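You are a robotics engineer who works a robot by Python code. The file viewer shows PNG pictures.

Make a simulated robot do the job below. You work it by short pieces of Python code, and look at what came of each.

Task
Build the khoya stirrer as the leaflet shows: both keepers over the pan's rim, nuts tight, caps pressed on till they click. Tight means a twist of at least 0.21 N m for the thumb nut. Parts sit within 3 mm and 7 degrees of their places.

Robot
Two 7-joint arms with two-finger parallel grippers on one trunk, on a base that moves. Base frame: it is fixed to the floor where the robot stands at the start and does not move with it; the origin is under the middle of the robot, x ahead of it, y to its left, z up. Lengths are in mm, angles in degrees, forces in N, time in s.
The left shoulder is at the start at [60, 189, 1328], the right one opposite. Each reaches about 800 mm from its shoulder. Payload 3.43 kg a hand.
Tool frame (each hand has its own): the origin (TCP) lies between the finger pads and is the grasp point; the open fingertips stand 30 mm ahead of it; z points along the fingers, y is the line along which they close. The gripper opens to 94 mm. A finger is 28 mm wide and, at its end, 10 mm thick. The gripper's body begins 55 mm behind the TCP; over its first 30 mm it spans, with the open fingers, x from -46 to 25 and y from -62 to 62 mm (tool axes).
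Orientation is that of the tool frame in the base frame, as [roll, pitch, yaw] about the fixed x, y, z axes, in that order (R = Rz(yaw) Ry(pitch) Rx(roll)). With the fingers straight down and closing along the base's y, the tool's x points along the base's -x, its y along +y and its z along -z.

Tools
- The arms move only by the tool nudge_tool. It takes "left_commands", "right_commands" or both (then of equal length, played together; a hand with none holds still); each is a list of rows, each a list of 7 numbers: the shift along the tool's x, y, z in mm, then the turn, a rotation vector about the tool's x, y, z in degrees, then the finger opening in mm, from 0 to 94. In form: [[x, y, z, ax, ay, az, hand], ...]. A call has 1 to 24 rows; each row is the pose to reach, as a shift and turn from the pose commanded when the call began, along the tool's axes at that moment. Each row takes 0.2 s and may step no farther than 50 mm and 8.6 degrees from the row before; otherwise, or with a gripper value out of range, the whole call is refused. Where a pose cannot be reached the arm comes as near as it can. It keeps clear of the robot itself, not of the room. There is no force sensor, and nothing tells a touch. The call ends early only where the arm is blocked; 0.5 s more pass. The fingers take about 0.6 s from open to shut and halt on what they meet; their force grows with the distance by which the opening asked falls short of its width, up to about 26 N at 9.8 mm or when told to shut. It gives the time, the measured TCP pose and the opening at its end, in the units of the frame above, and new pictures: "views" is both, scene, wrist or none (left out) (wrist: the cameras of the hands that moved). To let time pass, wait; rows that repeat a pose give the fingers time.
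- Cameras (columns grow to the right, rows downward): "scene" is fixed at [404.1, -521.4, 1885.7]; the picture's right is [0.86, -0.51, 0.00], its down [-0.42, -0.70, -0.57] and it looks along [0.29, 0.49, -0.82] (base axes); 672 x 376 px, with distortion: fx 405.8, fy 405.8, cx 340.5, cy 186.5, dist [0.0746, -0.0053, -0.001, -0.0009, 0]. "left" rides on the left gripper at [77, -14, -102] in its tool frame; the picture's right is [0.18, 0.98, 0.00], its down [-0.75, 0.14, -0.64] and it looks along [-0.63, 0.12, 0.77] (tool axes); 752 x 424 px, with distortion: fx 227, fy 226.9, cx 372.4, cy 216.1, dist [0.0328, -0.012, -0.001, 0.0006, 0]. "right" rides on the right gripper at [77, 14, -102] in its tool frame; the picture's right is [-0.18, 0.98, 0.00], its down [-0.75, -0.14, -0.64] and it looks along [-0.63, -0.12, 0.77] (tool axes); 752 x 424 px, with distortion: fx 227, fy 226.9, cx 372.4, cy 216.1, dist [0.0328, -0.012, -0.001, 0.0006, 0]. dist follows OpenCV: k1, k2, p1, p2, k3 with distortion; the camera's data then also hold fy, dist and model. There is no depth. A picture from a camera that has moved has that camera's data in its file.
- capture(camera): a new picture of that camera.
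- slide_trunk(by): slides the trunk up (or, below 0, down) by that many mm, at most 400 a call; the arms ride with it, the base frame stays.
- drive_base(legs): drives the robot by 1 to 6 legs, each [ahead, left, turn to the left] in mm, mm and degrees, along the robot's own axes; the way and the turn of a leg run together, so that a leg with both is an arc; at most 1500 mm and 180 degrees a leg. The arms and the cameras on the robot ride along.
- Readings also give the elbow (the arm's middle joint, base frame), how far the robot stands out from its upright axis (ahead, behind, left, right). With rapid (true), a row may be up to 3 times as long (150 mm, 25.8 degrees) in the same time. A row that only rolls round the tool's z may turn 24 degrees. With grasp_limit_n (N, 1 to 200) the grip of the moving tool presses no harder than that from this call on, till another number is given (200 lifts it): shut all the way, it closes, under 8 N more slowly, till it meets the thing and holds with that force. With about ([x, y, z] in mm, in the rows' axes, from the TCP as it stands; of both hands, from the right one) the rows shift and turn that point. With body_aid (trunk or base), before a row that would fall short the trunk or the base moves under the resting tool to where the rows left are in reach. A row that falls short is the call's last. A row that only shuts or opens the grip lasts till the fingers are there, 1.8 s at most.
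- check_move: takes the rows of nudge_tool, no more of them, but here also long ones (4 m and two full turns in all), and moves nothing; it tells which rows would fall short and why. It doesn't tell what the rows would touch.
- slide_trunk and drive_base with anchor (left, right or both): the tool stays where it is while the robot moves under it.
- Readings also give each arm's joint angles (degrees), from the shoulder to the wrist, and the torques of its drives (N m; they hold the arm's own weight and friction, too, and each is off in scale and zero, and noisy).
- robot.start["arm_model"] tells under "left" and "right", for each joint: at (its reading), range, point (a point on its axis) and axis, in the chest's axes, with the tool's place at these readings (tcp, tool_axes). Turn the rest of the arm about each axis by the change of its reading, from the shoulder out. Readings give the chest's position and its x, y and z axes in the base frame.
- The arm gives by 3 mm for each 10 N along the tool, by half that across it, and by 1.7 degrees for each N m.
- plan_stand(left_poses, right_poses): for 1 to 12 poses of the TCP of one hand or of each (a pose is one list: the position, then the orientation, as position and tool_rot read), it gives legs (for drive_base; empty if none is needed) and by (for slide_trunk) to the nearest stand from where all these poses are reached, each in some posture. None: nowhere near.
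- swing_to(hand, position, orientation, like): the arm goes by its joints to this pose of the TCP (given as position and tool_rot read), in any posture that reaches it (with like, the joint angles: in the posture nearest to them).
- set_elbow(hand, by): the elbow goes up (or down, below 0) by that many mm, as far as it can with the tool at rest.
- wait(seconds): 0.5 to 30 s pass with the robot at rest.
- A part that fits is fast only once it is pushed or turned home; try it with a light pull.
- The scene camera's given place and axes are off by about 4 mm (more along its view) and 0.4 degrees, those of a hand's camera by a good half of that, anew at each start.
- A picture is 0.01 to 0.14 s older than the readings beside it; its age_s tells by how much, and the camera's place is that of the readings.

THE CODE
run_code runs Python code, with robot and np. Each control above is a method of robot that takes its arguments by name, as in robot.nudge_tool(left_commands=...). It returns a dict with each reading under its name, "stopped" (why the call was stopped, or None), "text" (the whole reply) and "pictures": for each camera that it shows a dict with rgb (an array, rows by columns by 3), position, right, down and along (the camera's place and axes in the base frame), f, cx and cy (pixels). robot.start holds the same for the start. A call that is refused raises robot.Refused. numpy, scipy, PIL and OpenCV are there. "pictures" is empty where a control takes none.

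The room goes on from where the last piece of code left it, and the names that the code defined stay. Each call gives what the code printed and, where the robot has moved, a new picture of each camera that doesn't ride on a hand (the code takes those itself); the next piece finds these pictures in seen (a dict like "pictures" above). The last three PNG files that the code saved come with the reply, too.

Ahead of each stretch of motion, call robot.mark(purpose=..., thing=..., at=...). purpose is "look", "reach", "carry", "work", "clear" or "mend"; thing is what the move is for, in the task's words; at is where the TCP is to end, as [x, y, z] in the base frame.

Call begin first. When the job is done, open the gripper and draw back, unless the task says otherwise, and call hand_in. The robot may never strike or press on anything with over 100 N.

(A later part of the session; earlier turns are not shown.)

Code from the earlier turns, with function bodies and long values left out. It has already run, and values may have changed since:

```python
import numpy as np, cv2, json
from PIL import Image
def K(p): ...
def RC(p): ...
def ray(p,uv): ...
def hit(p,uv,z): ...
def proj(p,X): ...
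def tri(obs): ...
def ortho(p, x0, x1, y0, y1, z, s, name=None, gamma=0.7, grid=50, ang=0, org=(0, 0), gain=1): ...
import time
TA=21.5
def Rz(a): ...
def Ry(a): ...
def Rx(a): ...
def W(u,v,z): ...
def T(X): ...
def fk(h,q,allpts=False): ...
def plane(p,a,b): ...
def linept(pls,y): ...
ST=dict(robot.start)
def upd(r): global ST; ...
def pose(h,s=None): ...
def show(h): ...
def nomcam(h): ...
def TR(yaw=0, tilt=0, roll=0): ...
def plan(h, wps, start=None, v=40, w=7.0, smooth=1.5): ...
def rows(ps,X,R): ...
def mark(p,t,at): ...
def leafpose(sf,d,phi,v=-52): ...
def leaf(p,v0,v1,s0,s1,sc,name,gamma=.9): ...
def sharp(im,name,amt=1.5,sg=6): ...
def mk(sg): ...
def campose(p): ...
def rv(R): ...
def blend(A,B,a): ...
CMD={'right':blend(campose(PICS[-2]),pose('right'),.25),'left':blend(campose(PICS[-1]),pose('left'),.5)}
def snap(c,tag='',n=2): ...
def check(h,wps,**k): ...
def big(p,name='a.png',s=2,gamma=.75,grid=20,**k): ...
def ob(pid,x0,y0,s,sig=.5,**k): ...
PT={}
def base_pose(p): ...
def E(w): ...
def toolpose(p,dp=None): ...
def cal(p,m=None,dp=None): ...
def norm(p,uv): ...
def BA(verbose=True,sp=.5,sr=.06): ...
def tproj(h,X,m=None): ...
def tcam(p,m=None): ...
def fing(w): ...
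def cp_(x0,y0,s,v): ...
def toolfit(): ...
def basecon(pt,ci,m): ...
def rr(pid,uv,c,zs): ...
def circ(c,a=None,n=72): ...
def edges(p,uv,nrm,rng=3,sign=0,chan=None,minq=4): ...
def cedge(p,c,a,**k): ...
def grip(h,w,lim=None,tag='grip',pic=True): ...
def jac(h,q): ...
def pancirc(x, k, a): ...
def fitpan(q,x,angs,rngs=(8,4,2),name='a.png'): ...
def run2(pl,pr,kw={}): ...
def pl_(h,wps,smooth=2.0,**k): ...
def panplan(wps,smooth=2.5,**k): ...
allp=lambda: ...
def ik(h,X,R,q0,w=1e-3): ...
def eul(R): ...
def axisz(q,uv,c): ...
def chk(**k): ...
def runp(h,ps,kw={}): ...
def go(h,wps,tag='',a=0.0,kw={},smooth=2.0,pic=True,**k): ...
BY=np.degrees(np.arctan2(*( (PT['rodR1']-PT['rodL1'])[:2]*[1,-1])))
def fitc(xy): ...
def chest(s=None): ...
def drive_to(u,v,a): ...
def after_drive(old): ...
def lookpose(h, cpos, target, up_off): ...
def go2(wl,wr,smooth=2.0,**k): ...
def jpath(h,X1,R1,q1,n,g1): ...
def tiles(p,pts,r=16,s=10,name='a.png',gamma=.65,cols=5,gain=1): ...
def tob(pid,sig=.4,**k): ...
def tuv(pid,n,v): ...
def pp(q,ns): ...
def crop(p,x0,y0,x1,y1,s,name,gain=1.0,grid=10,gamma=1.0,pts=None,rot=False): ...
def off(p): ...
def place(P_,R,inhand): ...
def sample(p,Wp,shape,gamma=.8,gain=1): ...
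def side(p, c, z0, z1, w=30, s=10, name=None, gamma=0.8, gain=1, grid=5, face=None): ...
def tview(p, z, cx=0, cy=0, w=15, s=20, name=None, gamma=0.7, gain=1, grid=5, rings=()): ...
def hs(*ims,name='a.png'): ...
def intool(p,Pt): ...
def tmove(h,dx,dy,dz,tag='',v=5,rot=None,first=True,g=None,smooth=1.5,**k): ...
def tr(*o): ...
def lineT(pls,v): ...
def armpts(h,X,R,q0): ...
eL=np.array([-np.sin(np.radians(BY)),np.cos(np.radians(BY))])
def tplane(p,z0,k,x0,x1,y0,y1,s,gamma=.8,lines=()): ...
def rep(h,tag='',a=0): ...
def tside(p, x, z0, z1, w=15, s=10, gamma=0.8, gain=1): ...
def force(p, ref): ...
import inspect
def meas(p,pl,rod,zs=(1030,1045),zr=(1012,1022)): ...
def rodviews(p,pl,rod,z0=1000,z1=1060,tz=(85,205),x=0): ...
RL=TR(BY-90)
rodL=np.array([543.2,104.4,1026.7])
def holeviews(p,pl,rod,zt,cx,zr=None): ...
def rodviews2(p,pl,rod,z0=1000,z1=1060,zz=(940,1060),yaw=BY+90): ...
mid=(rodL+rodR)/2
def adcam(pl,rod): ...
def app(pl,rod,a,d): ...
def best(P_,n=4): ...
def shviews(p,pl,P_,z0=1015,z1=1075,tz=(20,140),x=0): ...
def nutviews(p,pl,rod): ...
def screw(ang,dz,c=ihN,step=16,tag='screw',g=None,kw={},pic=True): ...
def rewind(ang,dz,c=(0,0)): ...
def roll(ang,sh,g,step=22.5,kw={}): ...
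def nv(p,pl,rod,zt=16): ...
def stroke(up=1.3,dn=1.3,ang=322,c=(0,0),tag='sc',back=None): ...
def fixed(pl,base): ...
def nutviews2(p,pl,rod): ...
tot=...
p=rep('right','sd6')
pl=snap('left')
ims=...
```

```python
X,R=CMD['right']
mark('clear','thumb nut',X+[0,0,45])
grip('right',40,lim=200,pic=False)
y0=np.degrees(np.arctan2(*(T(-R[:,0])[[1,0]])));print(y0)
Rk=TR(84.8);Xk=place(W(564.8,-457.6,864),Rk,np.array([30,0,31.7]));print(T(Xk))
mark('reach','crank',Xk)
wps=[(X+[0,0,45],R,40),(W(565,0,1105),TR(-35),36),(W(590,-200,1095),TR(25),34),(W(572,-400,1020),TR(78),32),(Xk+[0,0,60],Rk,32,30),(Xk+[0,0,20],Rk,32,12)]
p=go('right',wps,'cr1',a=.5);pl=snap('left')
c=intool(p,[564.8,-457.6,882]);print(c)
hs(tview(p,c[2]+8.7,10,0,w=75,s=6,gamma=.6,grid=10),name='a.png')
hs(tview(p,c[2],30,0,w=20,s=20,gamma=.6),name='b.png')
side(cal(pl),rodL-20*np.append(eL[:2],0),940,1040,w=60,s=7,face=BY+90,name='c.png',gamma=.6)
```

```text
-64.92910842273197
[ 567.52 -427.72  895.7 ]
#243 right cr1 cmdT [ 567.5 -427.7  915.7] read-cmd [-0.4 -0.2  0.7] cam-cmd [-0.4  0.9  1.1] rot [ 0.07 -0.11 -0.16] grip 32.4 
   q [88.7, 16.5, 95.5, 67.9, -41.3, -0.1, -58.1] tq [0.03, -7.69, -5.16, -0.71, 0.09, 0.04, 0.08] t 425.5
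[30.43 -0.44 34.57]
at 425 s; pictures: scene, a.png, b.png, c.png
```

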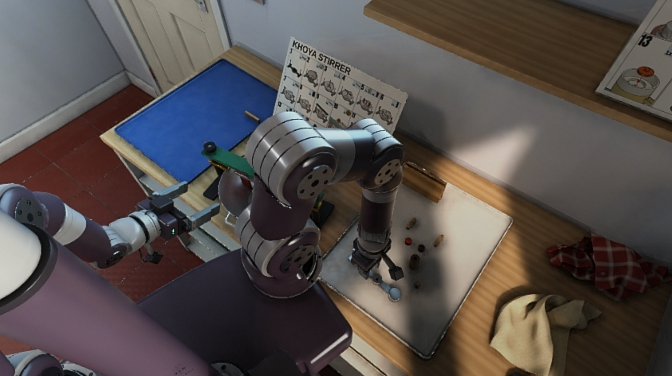

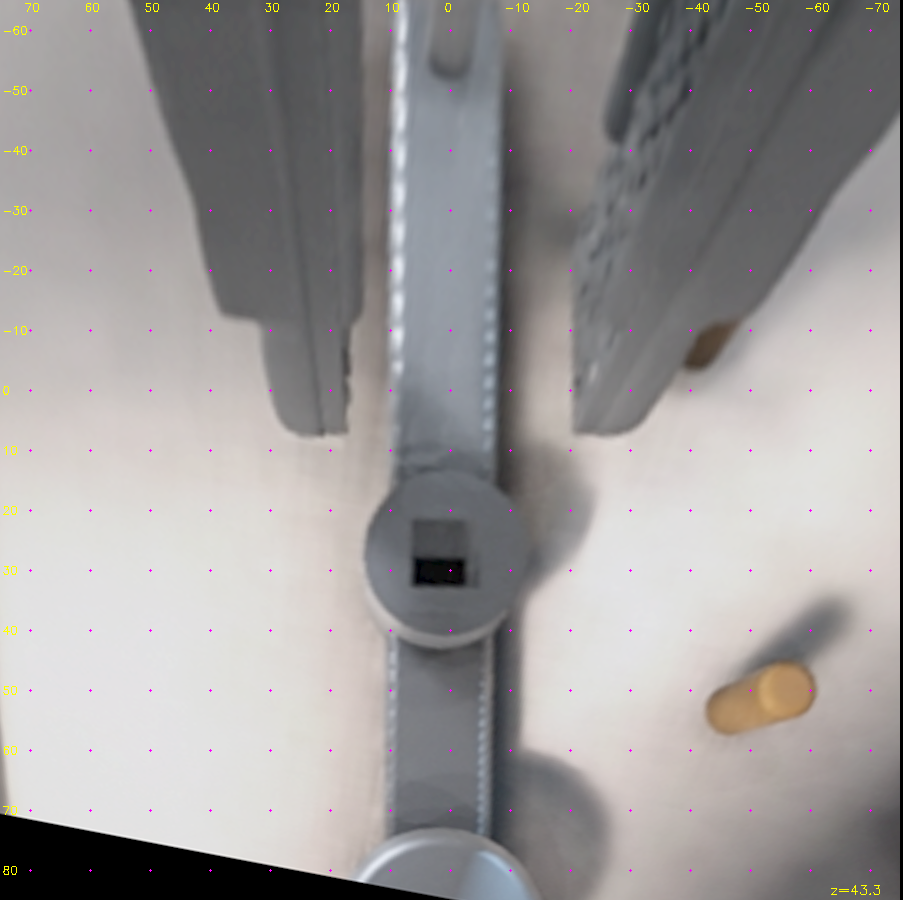

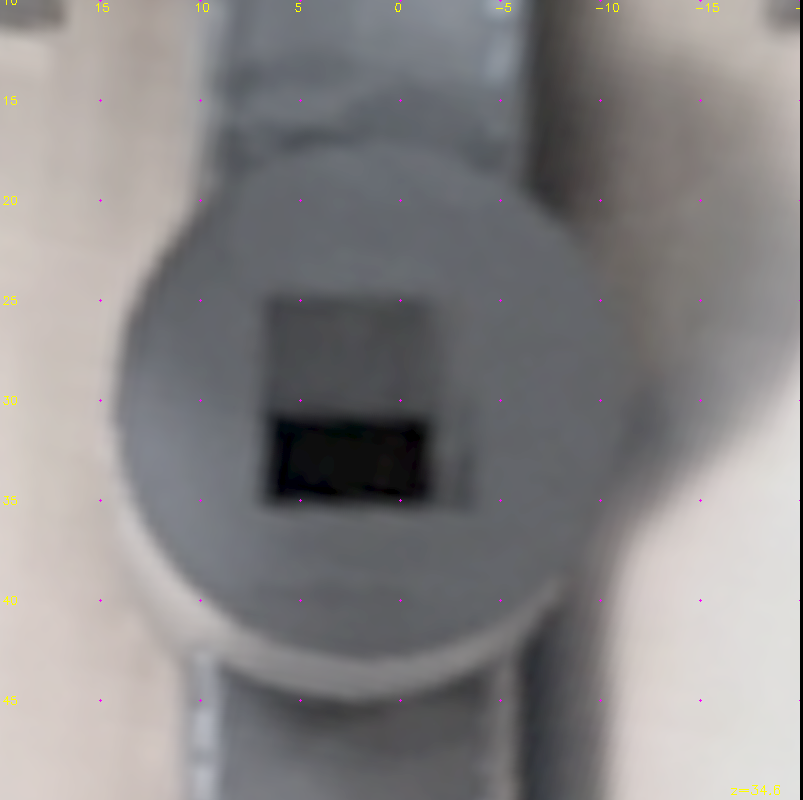

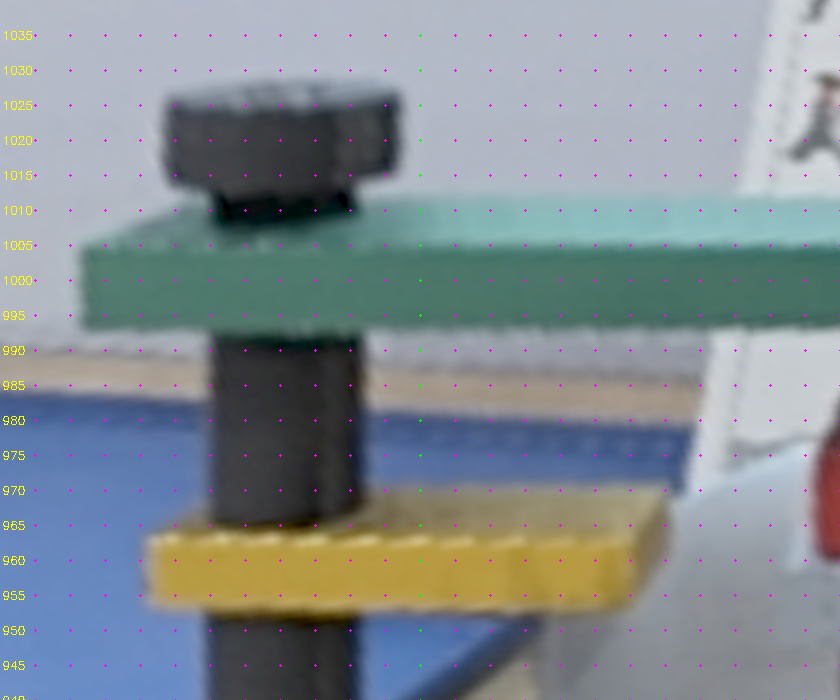

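```python
ref=p
p=tmove('right',0,1.1,20.3,'cr2',v=8,rot=[0,0,0.9]);print(force(p,ref))
p=grip('right',0)
hs(tview(p,23,10,0,w=75,s=6,gamma=.6,grid=10),name='a.png')
hs(tview(p,14.3,30,0,w=20,s=20,gamma=.6),name='b.png')
```

```text
#245 right cr2 cmdT [ 566.1 -427.3  896.2] read-cmd [ 0.9  0.1 -1.8] cam-cmd [0.5 0.4 0.1] rot [ 0.22 -0.04  0.3 ] grip 32.4 
   q [88.7, 24.1, 94.4, 63.3, -5.7, -1.9, -93.3] tq [-0.03, -8.18, -4.24, -0.28, 0.08, 0.06, 0.0] t 426.9
0.6318113093620069
#246 grip grip 17.3 read-cmd [ 0.4  0.3 -1.7] cam-cmd [ 0.3  1.2 -0.2] tq [-0.05, -7.81, -4.68, -0.47, 0.0, 0.02, 0.07] t 427.4
at 427 s; pictures: scene, a.png, b.png
```

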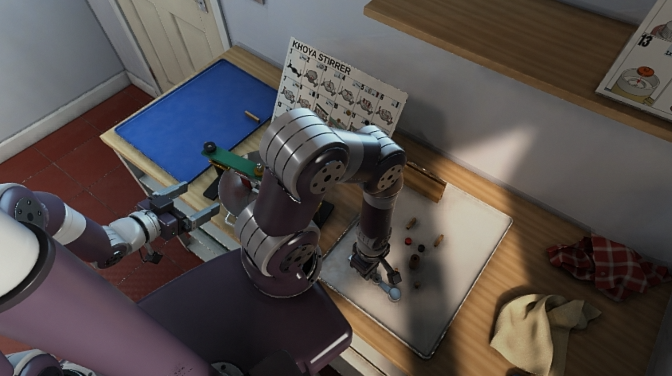

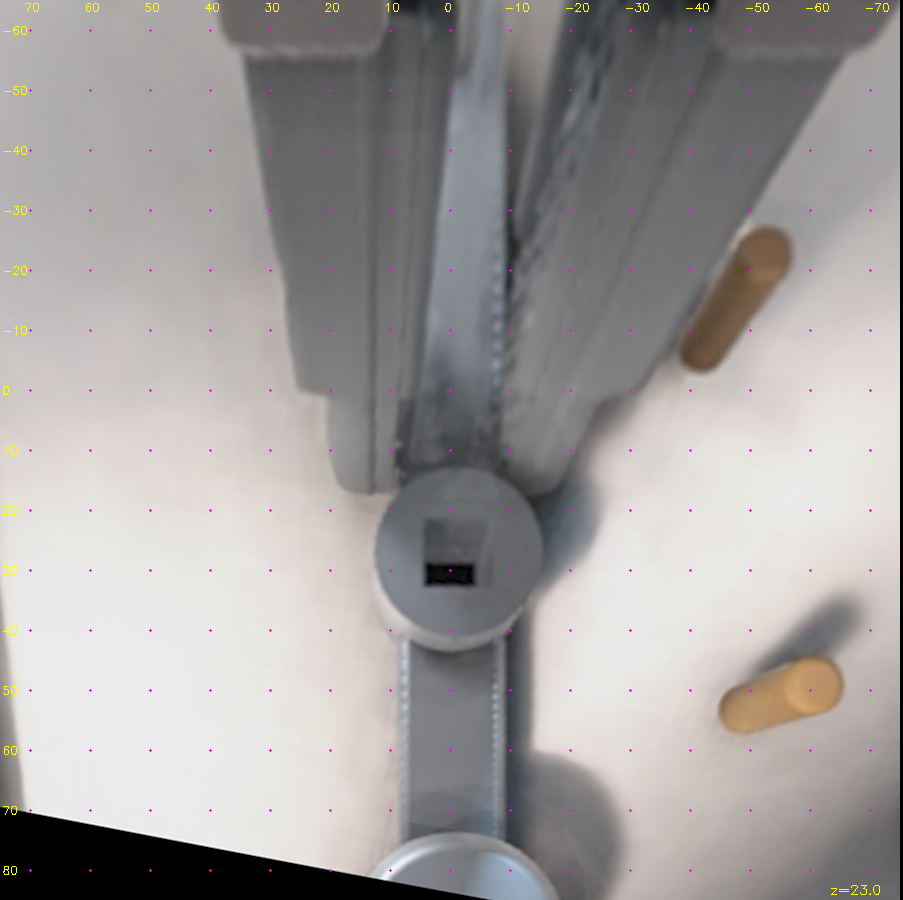

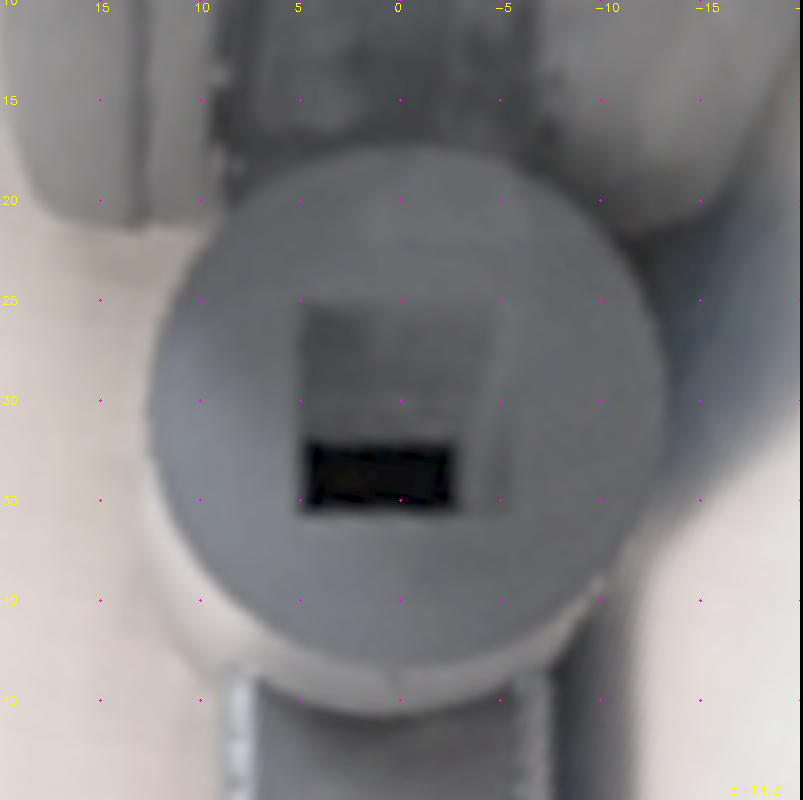

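```python
X,R=CMD['right']
shT=np.array([572.2,-59.2,1046.0]);ihC=np.array([30.3,-0.3,32.3])
Xh=place(W(*shT)+[0,0,4],RL,ihC)
mark('carry','crank',Xh-[0,0,31])
wps=[(X+[0,0,25],R,0,12),(X+[0,0,95],TR(78),0),(W(590,-320,1090),TR(25),0),(W(590,-170,1108),TR(-50),0),(W(579,-97,1106),RL,0),(Xh+[0,0,18],RL,0,12),(Xh,RL,0,7)]
p=go('right',wps,'cr3',a=.5); pl=snap('left')
def crviews(p,pl):
    c=intool(p,shT);print('in tool',c.round(2))
    a=side(cal(pl),shT,1012,1072,w=25,s=10,face=BY+90)
    b=tside(p,30,0,120,w=25,s=10,gamma=.6);b=np.array(Image.fromarray(b).resize((500,a.shape[0]),Image.LANCZOS))
    hs(a,b,name='a.png')
    hs(tview(p,14.3,30,0,w=18,s=16,gamma=.6),tview(p,c[2]+27.3,30,0,w=24,s=12,gamma=.6),name='b.png')
crviews(p,pl)
Image.fromarray(p['rgb']).save('c.png')
```

```text
#247 right cr3 cmdT [ 577.8  -89.  1082.3] read-cmd [ 1.2  0.3 -0.8] cam-cmd [1.  0.9 0.3] rot [-0.11  0.25  0.14] grip 17.3 
   q [21.6, 23.3, 37.5, 95.7, 0.2, 23.5, 131.7] tq [0.13, -11.26, -7.92, -2.65, 0.06, -0.02, 0.02] t 435.3
in tool [29.92 -1.09 36.13]
at 435 s; pictures: scene, a.png, b.png, c.png
```

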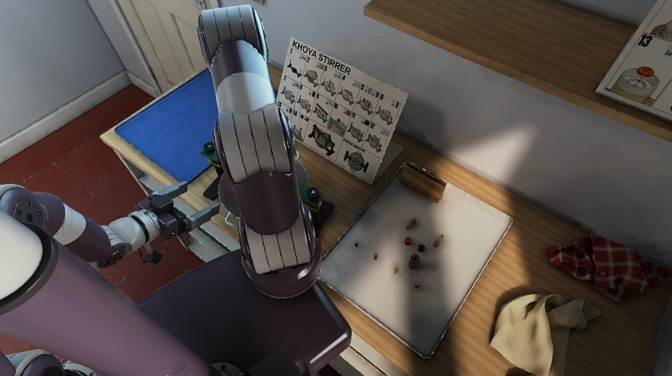

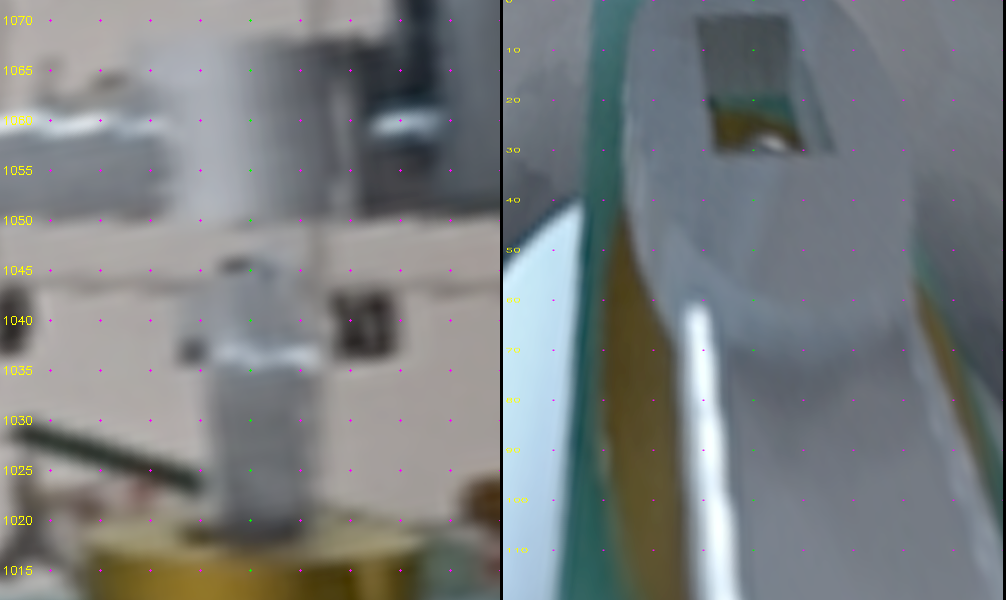

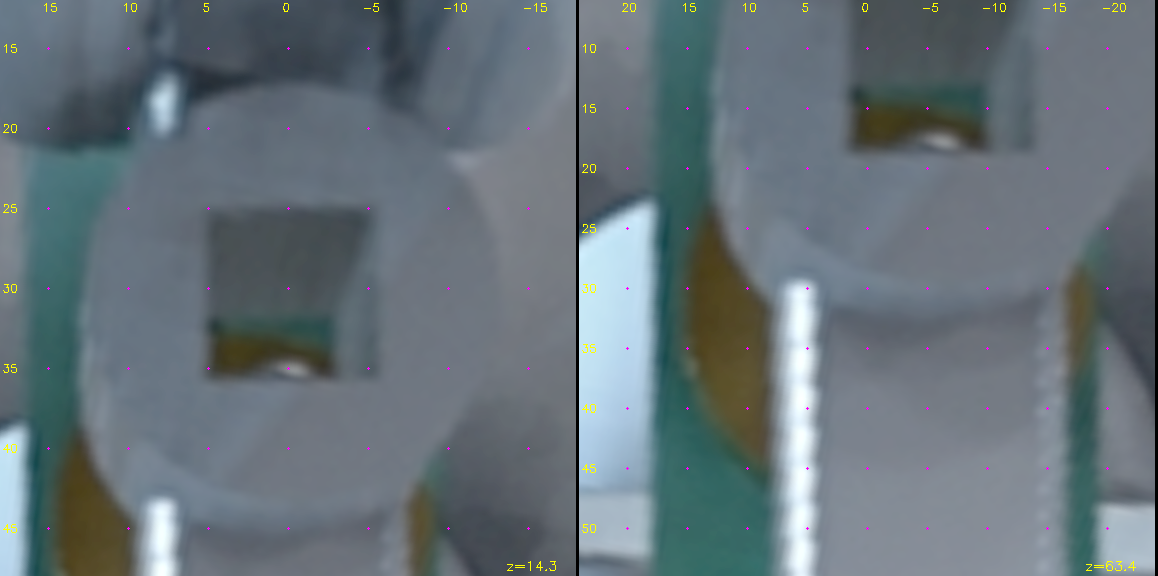

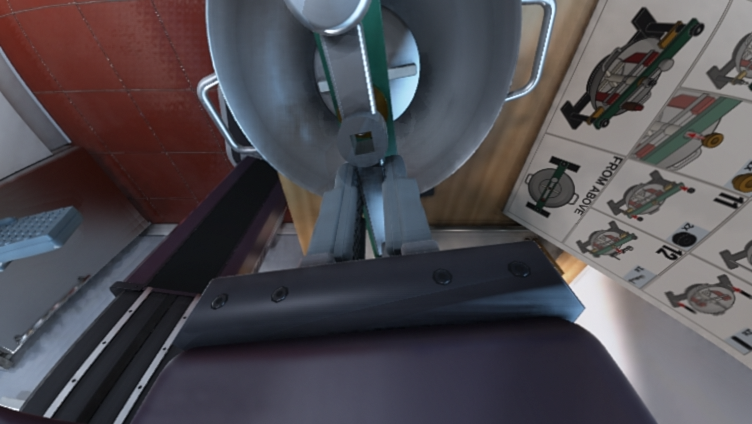

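```python
ref=p
p=tmove('right',-0.1,-1.1,11.5,'cr4',v=5); pl=snap('left');print(force(p,ref))
c=intool(p,shT);print(c)
a=side(cal(pl),shT,1012,1072,w=25,s=10,face=BY+90)
hs(a,tview(p,c[2],30,0,w=12,s=25,gamma=.8),name='a.png')
ortho(cal(p),-60,60,-50,50,890,7,name='b.png',grid=10,ang=TA+BY,org=W(*shT)[:2])
```

```text
#249 right cr4 cmdT [ 577.6  -88.8 1070.7] read-cmd [ 1.6 -0.6 -0.7] cam-cmd [ 1.2 -1.6 -0.5] rot [-0.23  0.21  0.24] grip 17.3 
   q [21.6, 24.8, 38.2, 94.9, 0.2, 22.1, 131.8] tq [-0.33, -11.58, -8.24, -2.43, 0.12, -0.09, -0.01] t 436.4
-0.7740350272766151
[31.04 -0.56 24.21]
at 436 s; pictures: scene, a.png, b.png
```

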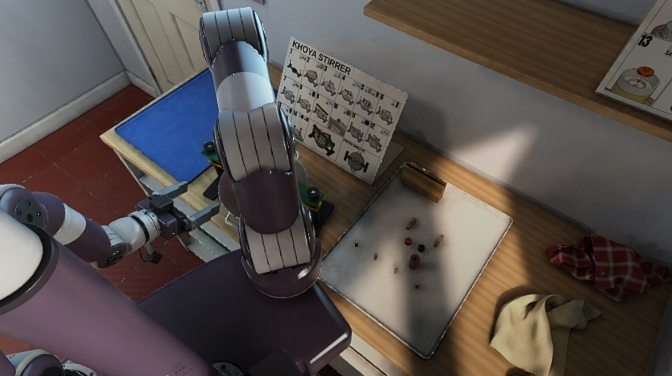

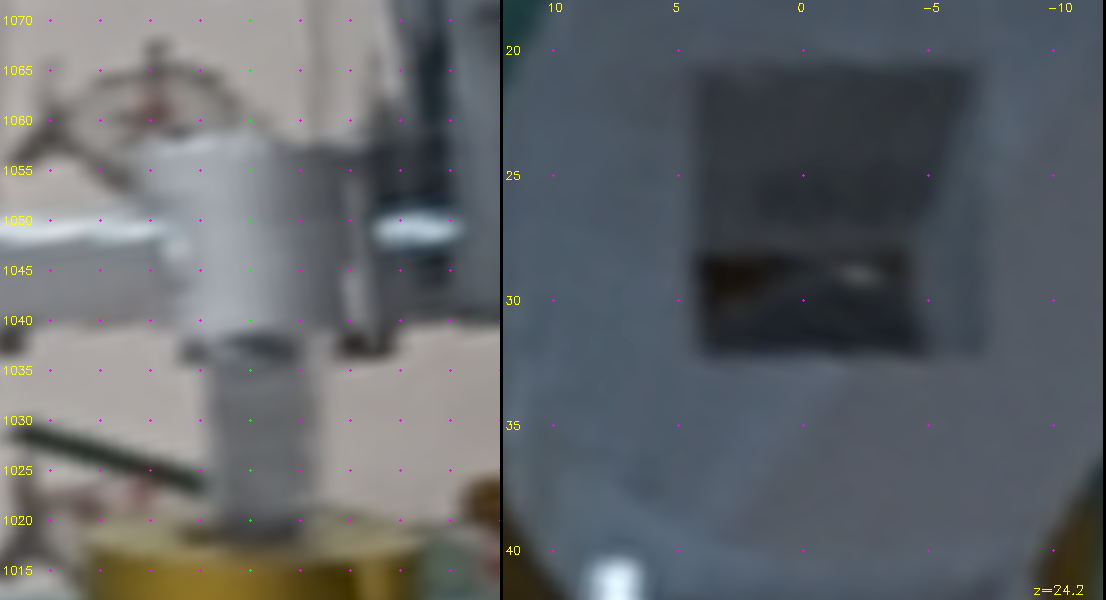

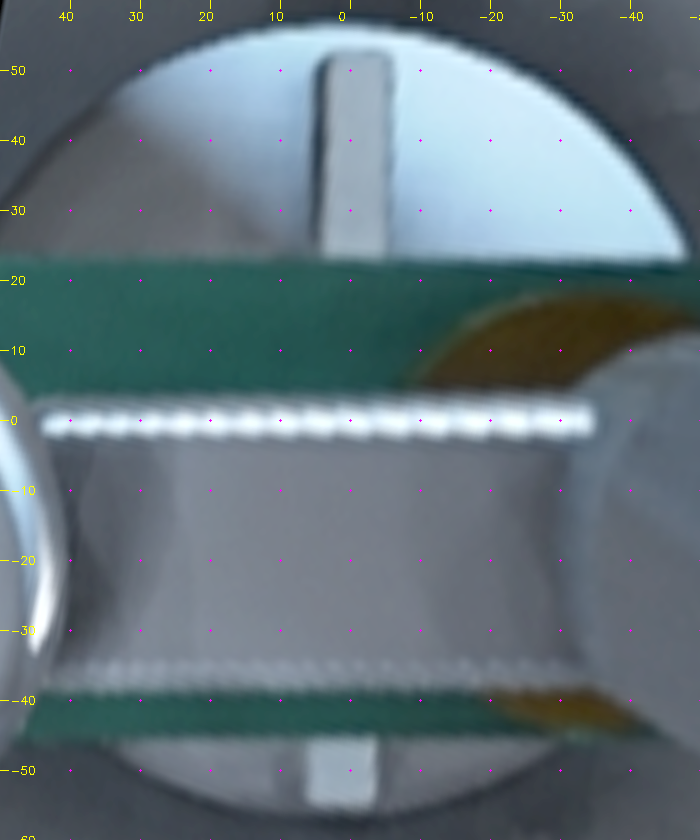

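```python
X,R=CMD['right'];Hc=X+R@ihC;R2=R@E([0,0,1.6]);d=R@[0.75,-0.65,0]
X2=Hc+d-R2@ihC
p=go('right',[(X2,R2,0,2),(X2-[0,0,7],R2,0,3)],'cr5',smooth=1.2); pl=snap('left');print(force(p,ref))
c=intool(p,shT);print(c)
a=side(cal(pl),shT,1012,1072,w=25,s=10,face=BY+90)
hs(a,tview(p,c[2],30,0,w=12,s=25,gamma=.8),name='a.png')
```

```text
#251 right cr5 cmdT [ 576.   -88.3 1063.7] read-cmd [ 0.4 -0.7  1.3] cam-cmd [ 1.6 -0.9  0.9] rot [-0.26 -0.05  0.01] grip 17.3 
   q [21.1, 25.6, 38.7, 94.6, -0.3, 21.1, 134.4] tq [-0.62, -11.11, -8.57, -3.0, -0.03, -0.15, 0.07] t 437.6
-0.7901303380729318
[30.02 -0.04 18.27]
at 438 s; pictures: scene, a.png
```

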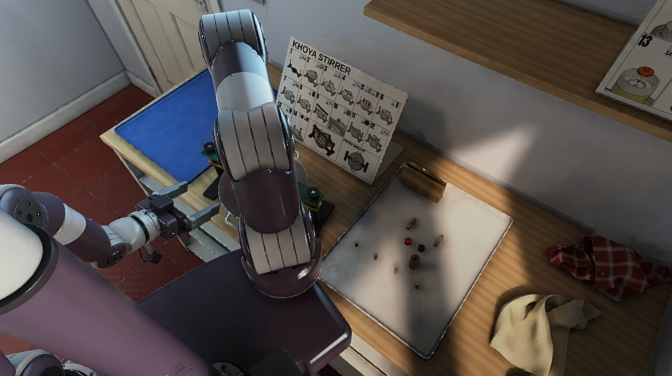

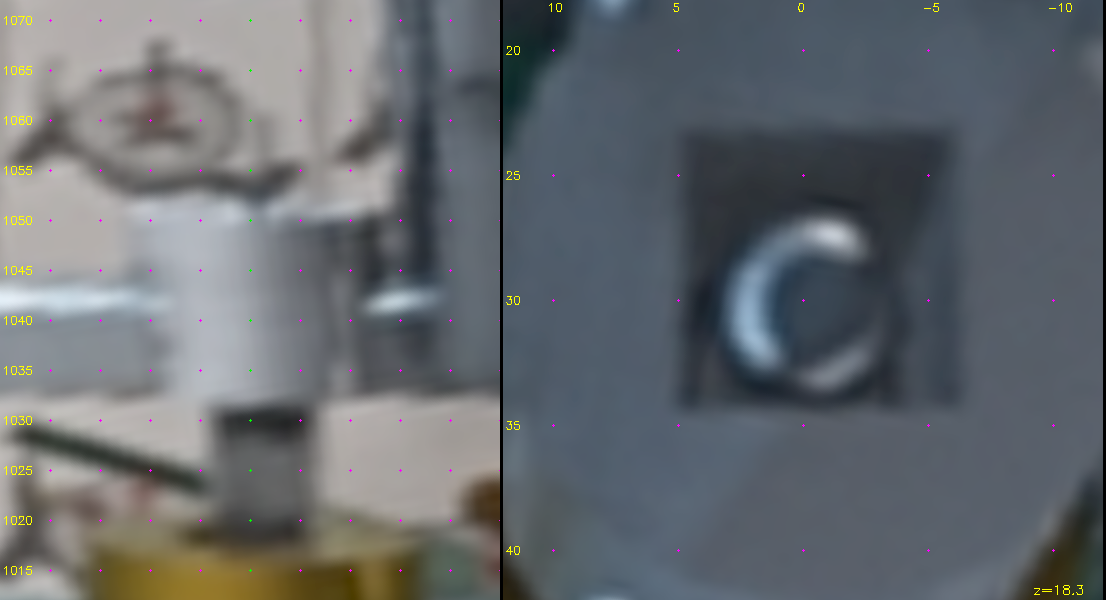

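```python
p=tmove('right',0,0,13.3,'cr6',v=5); pl=snap('left');print(force(p,ref))
c=intool(p,shT);print(c)
a=side(cal(pl),shT,1000,1060,w=25,s=10,face=BY+90)
hs(a,tview(p,14.3,30,0,w=15,s=20,gamma=.8),name='a.png')
side(cal(pl),shT,995,1100,w=110,s=5,face=BY+90,name='b.png')
```

```text
#253 right cr6 cmdT [ 576.   -88.3 1050.4] read-cmd [-1.5 -1.1 -0.9] cam-cmd [ 1.1 -0.1 -0.3] rot [-0.09 -0.04  0.1 ] grip 17.3 
   q [21.2, 27.6, 39.5, 93.5, -0.2, 19.3, 134.3] tq [0.12, -11.4, -7.73, -2.26, 0.03, -0.1, 0.03] t 438.9
0.2330039360644751
[29.63  0.66  3.97]
at 439 s; pictures: scene, a.png, b.png
```

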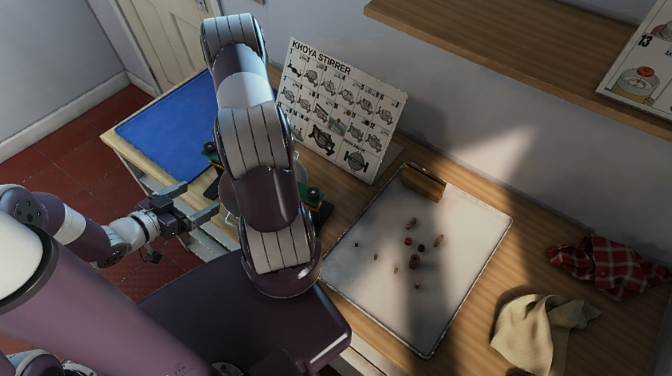

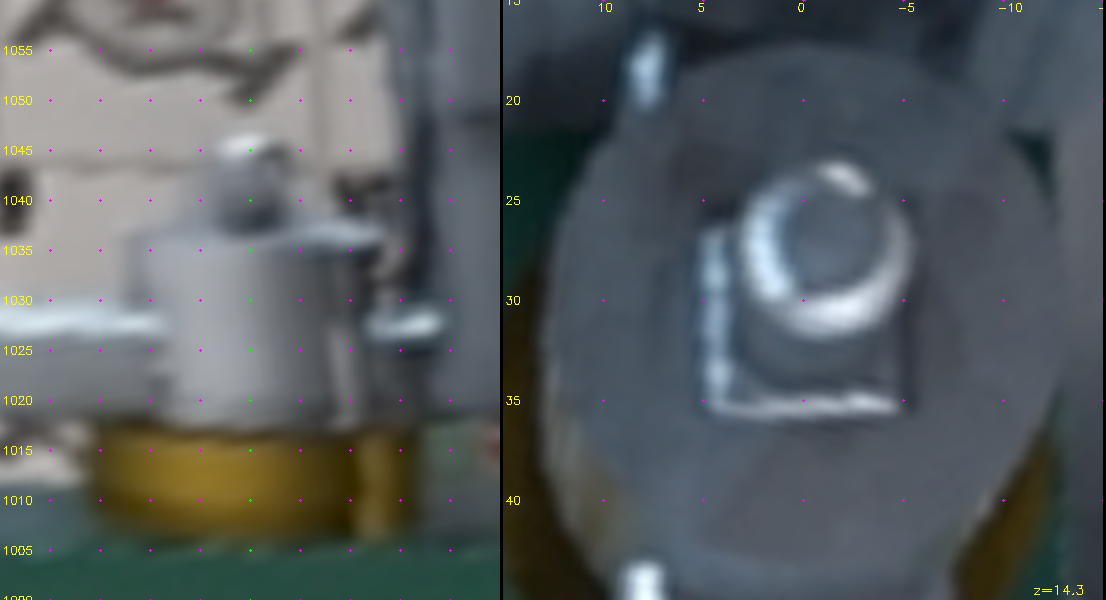

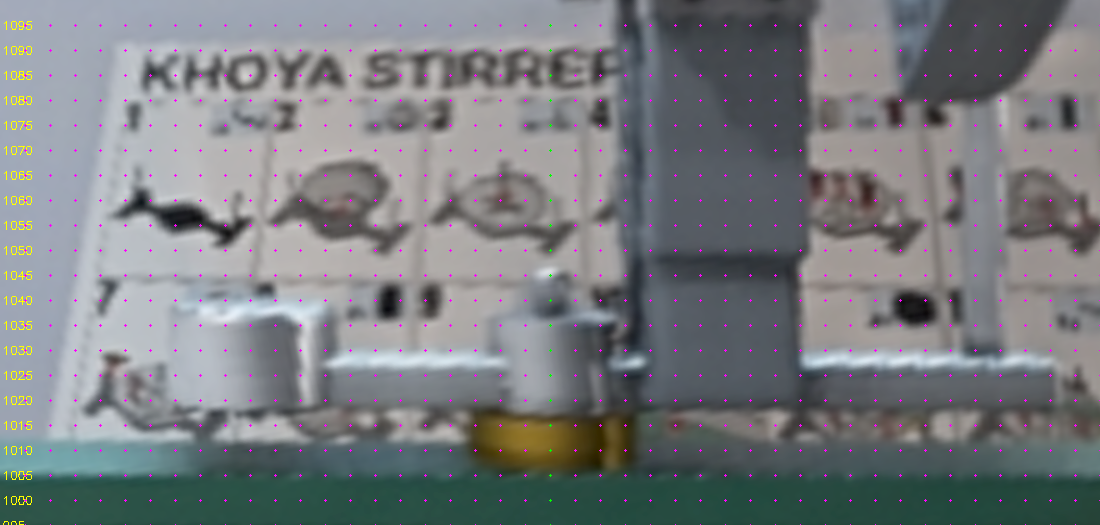

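```python
print(best(PT['grip'],6));print(best(PT['capk'],6));print(best(PT['capr'],6))
ims=[side(cal(127),PT['grip'],845,925,w=22,s=8,gamma=.6),ortho(cal(40),635,685,-535,-485,909.3,10,grid=5,ang=TA,gamma=.6)]
hs(*ims,name='a.png')
ims=[side(cal(42),PT['capk'],835,900,w=18,s=9,gamma=.5),side(cal(87),PT['capr'],845,895,w=18,s=11,gamma=.6),ortho(cal(42),690,735,-522,-445,874.6,9,grid=5,ang=TA,gamma=.55)]
hs(*ims,name='b.png')
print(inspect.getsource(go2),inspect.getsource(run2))
```

```text
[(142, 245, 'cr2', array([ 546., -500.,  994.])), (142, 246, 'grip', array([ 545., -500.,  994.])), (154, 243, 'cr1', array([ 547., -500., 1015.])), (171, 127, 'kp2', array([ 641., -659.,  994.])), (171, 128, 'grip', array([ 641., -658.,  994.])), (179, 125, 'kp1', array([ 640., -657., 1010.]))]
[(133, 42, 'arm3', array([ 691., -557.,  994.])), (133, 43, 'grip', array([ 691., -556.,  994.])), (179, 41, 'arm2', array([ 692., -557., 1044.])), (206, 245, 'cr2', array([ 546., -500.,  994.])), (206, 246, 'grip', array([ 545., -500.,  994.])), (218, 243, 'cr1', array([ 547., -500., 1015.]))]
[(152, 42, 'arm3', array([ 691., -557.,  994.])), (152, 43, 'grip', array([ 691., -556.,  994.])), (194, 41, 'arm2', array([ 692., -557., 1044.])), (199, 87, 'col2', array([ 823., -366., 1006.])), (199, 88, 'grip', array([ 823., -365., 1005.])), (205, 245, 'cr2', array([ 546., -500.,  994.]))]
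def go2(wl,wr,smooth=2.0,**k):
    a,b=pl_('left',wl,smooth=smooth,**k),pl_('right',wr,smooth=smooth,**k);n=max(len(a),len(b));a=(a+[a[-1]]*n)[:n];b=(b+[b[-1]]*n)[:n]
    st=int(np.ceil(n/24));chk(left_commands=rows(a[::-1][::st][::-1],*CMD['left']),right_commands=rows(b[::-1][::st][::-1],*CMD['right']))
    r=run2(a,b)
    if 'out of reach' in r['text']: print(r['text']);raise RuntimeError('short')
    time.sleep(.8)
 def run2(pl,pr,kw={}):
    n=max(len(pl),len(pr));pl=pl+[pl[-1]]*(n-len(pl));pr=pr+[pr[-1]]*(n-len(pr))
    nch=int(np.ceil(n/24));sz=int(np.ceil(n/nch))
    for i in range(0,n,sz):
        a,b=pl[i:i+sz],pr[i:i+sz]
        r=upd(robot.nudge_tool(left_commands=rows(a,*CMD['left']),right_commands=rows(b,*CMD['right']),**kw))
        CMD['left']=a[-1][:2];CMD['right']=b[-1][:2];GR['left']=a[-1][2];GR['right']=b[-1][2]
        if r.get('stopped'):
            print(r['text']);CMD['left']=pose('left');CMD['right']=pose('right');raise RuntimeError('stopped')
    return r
at 439 s; pictures: a.png, b.png
```

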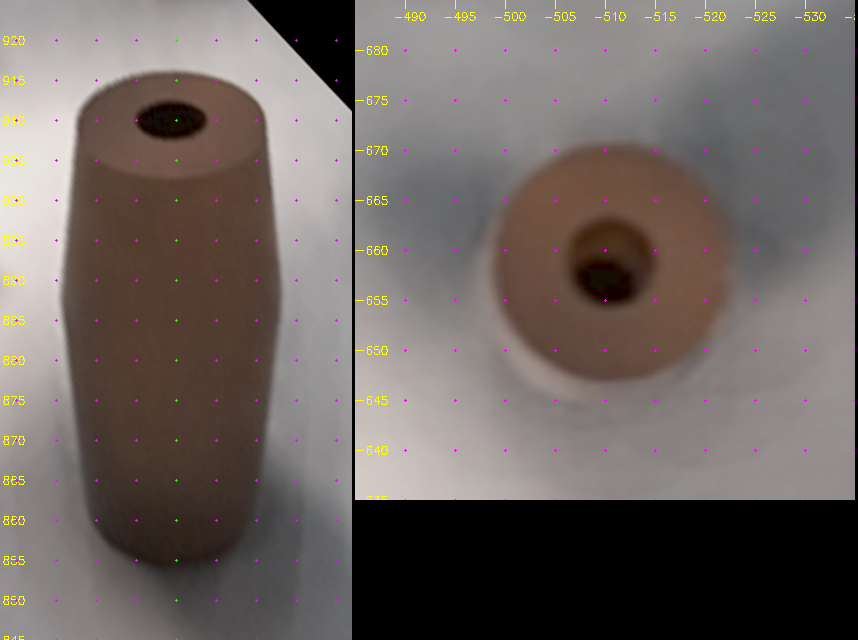

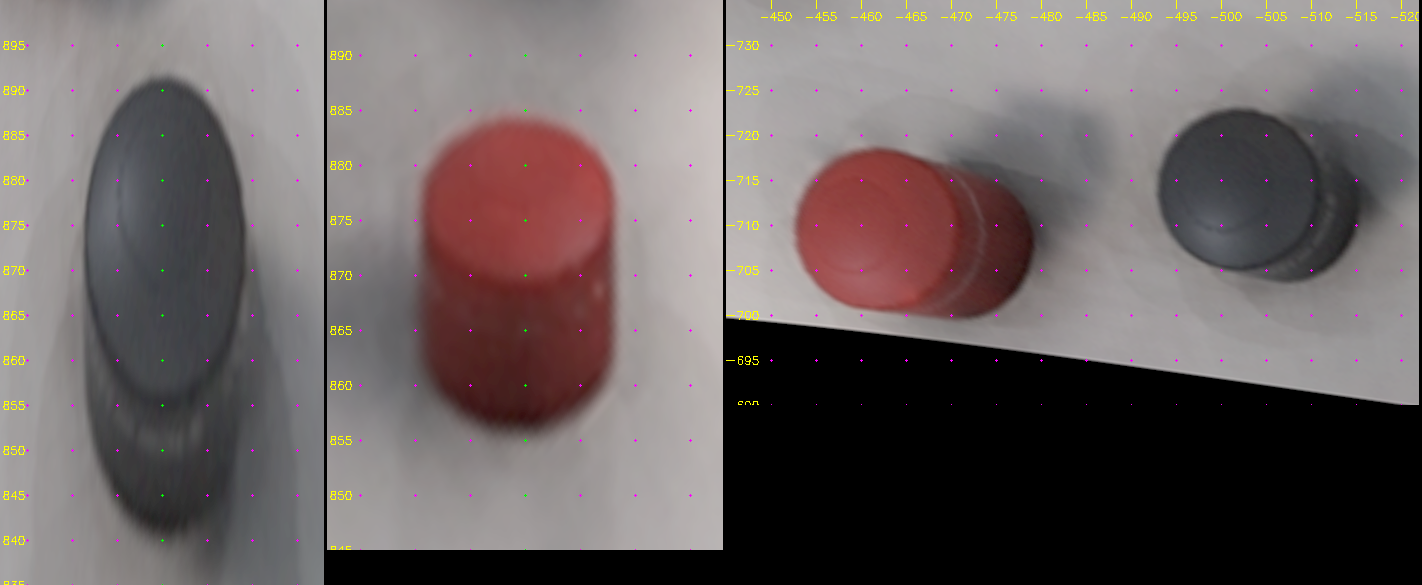

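```python
X,R=CMD['right']
mark('clear','crank',X+[0,0,85])
p=grip('right',32)
Rk=RL;Xk=W(658.8,-510.5,909.5+1)
mark('reach','grip',Xk)
wr=[(X+[0,0,78],R,34),(W(630,-150,1135),RL,38),(W(655,-400,1080),RL,40),(Xk+[0,0,80],Rk,40,35),(Xk+[0,0,38],Rk,40,14)]
XL,RLf=CMD['left']
go2([(XL,RLf,50,1)]*8,wr)
p=rep('right','gr1',a=.5);pl=snap('left')
c=intool(p,PT['grip']);print(c)
tview(p,c[2],0,0,w=30,s=12,name='b.png',rings=[(c[0],c[1],4.35),(c[0],c[1],11.8)],gamma=.5)
side(cal(pl),shT,995,1100,w=110,s=5,face=BY+90,name='a.png')
s_=snap('scene',n=3);ortho(cal(s_),-50,50,-200,200,1027.7,3,name='c.png',grid=10,ang=TA+BY,org=W(*mid)[:2],gamma=.6)
```

```text
#255 grip grip 32.5 read-cmd [-1.1 -1.  -0.9] cam-cmd [ 1.5 -0.  -0.4] tq [-0.27, -10.81, -8.03, -2.28, 0.05, 0.02, 0.04] t 439.5
#256 right gr1 cmdT [ 658.8 -510.5  948.5] read-cmd [ 0.4 -0.1  0.2] cam-cmd [ 1.8 -0.6  0.6] rot [0.01 0.28 0.08] grip 39.8 
   q [98.4, 41.6, 46.2, 85.9, 0.1, 6.5, 55.2] tq [-0.49, -11.22, -6.83, -1.17, -0.06, 0.08, 0.06] t 444.6
[ 0.41 -0.85 39.75]
at 445 s; pictures: scene, b.png, a.png, c.png
```

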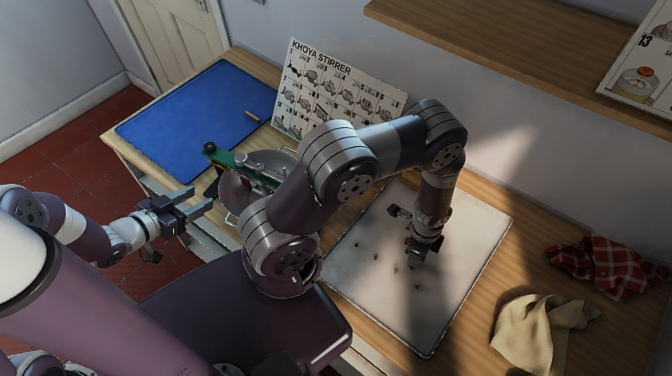

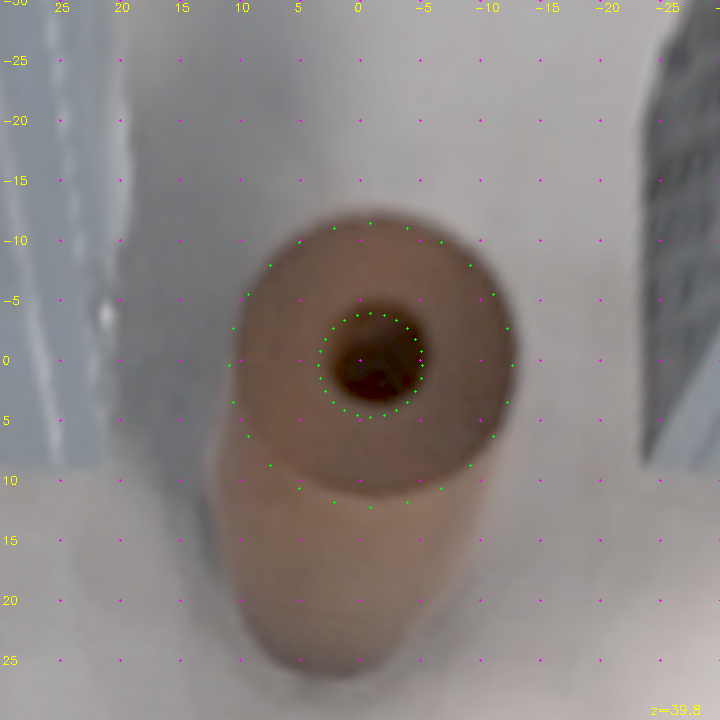

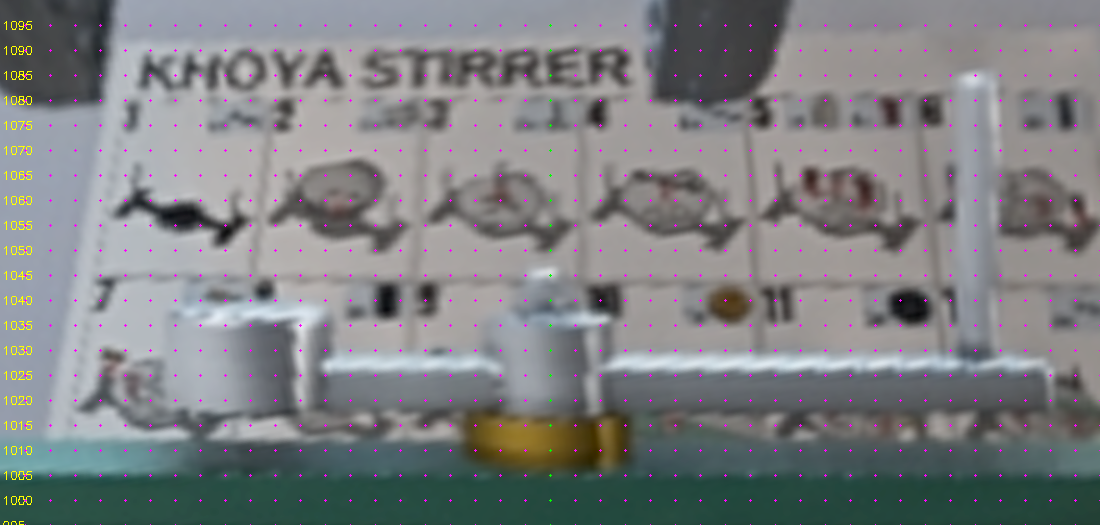

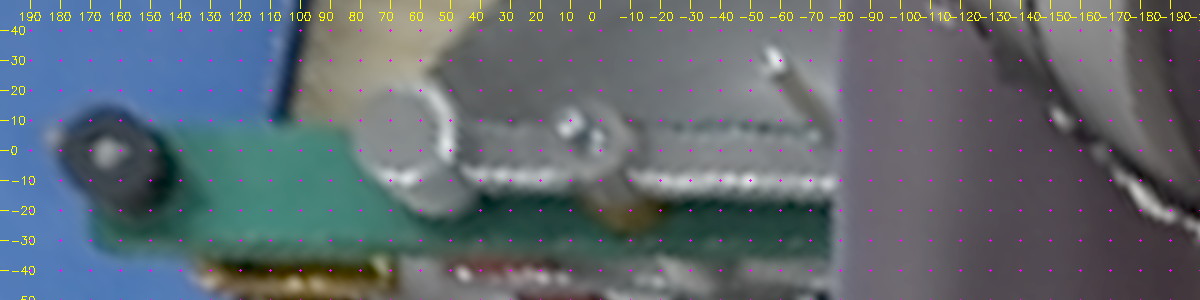

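```python
p=tmove('right',-0.5,-1.1,40,'gr2',v=13)
p=grip('right',0)
a=tview(p,-0.2,0,0,w=18,s=14,rings=[(0,0,11.8),(0,0,4.35)],gamma=.5)
b=tview(p,45.3,0,0,w=18,s=14,rings=[(0,0,11.8)],gamma=.5)
hs(a,b,name='a.png')
```

```text
#259 right gr2 cmdT [ 658.8 -511.5  908.9] read-cmd [-1.3  0.3 -0.1] cam-cmd [-1.  -1.   0.4] rot [ 0.02  0.19 -0.08] grip 39.8 
   q [98.7, 49.3, 46.5, 80.2, 0.2, 4.2, 54.8] tq [-0.4, -11.25, -6.21, -1.12, -0.03, -0.02, 0.06] t 446.0
#260 grip grip 26.6 read-cmd [-1.9  0.1 -0.1] cam-cmd [-1.5 -0.2 -0.3] tq [-0.25, -11.76, -6.24, -1.16, 0.0, 0.1, 0.06] t 446.5
at 447 s; pictures: scene, a.png
```

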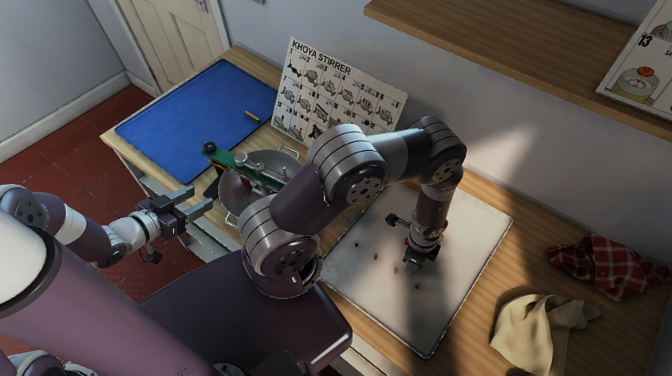

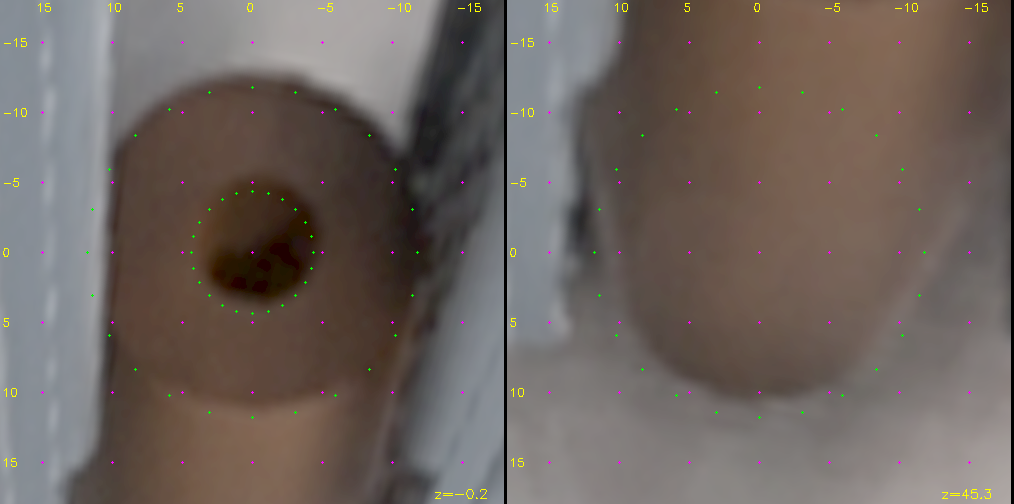

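```python
X,R=CMD['right']
pinT=np.array([585.5,-143.4,1085.0]);ihG=np.array([-0.4,-0.1,45.3])
Xh=place(W(*pinT)+[0,0,4.5],RL,ihG)
mark('carry','grip',Xh-[0,0,62])
wps=[(X+[0,0,60],R,0),(W(640,-370,1100),RL,0),(W(595,-175,1160),RL,0),(Xh+[0,0,18],RL,0,18),(Xh,RL,0,7)]
p=go('right',wps,'gr3',a=.5); pl=snap('left')
shviews(p,pl,pinT,z0=1055,z1=1115,tz=(20,140))
```

```text
#261 right gr3 cmdT [ 585.5 -143.  1134.8] read-cmd [ 0.3 -0.6  0. ] cam-cmd [-0.1 -1.1  0.1] rot [-0.18 -0.06  0.06] grip 26.6 
   q [28.4, 10.1, 37.4, 105.8, -0.2, 26.6, 125.5] tq [0.01, -8.76, -7.5, -2.69, 0.0, 0.09, 0.1] t 451.4
in tool [ 0.57 -0.01 49.83]
at 451 s; pictures: scene, a.png
```

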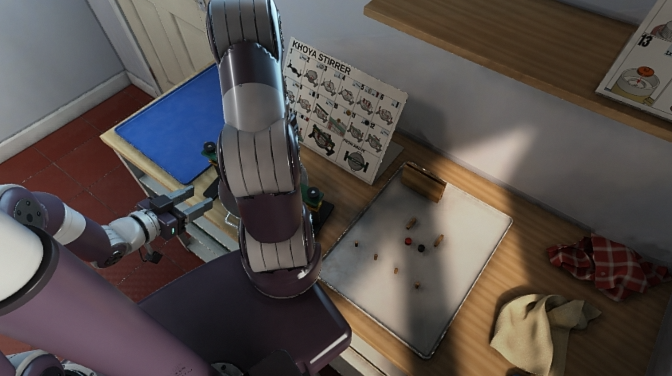

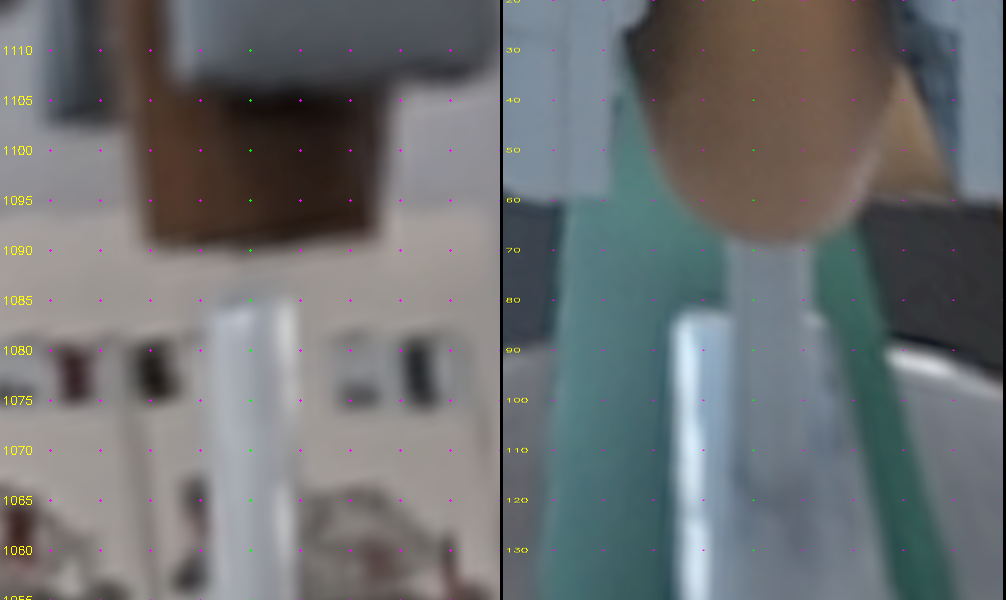

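```python
ref=p
p=tmove('right',1.0,-1.25,10,'gr4',v=4); pl=snap('left');print(force(p,ref))
shviews(p,pl,pinT,z0=1055,z1=1115,tz=(20,140))
```

```text
#263 right gr4 cmdT [ 584.2 -142.9 1124.8] read-cmd [-1.1 -0.8 -1.3] cam-cmd [-1.8 -0.8 -0.2] rot [-0.25 -0.02  0.09] grip 26.6 
   q [28.0, 11.3, 38.3, 105.5, -0.3, 24.9, 126.0] tq [0.37, -8.67, -7.64, -2.96, 0.04, 0.02, 0.01] t 453.5
-0.24604604105685154
in tool [-0.23  2.31 39.41]
at 453 s; pictures: scene, a.png
```

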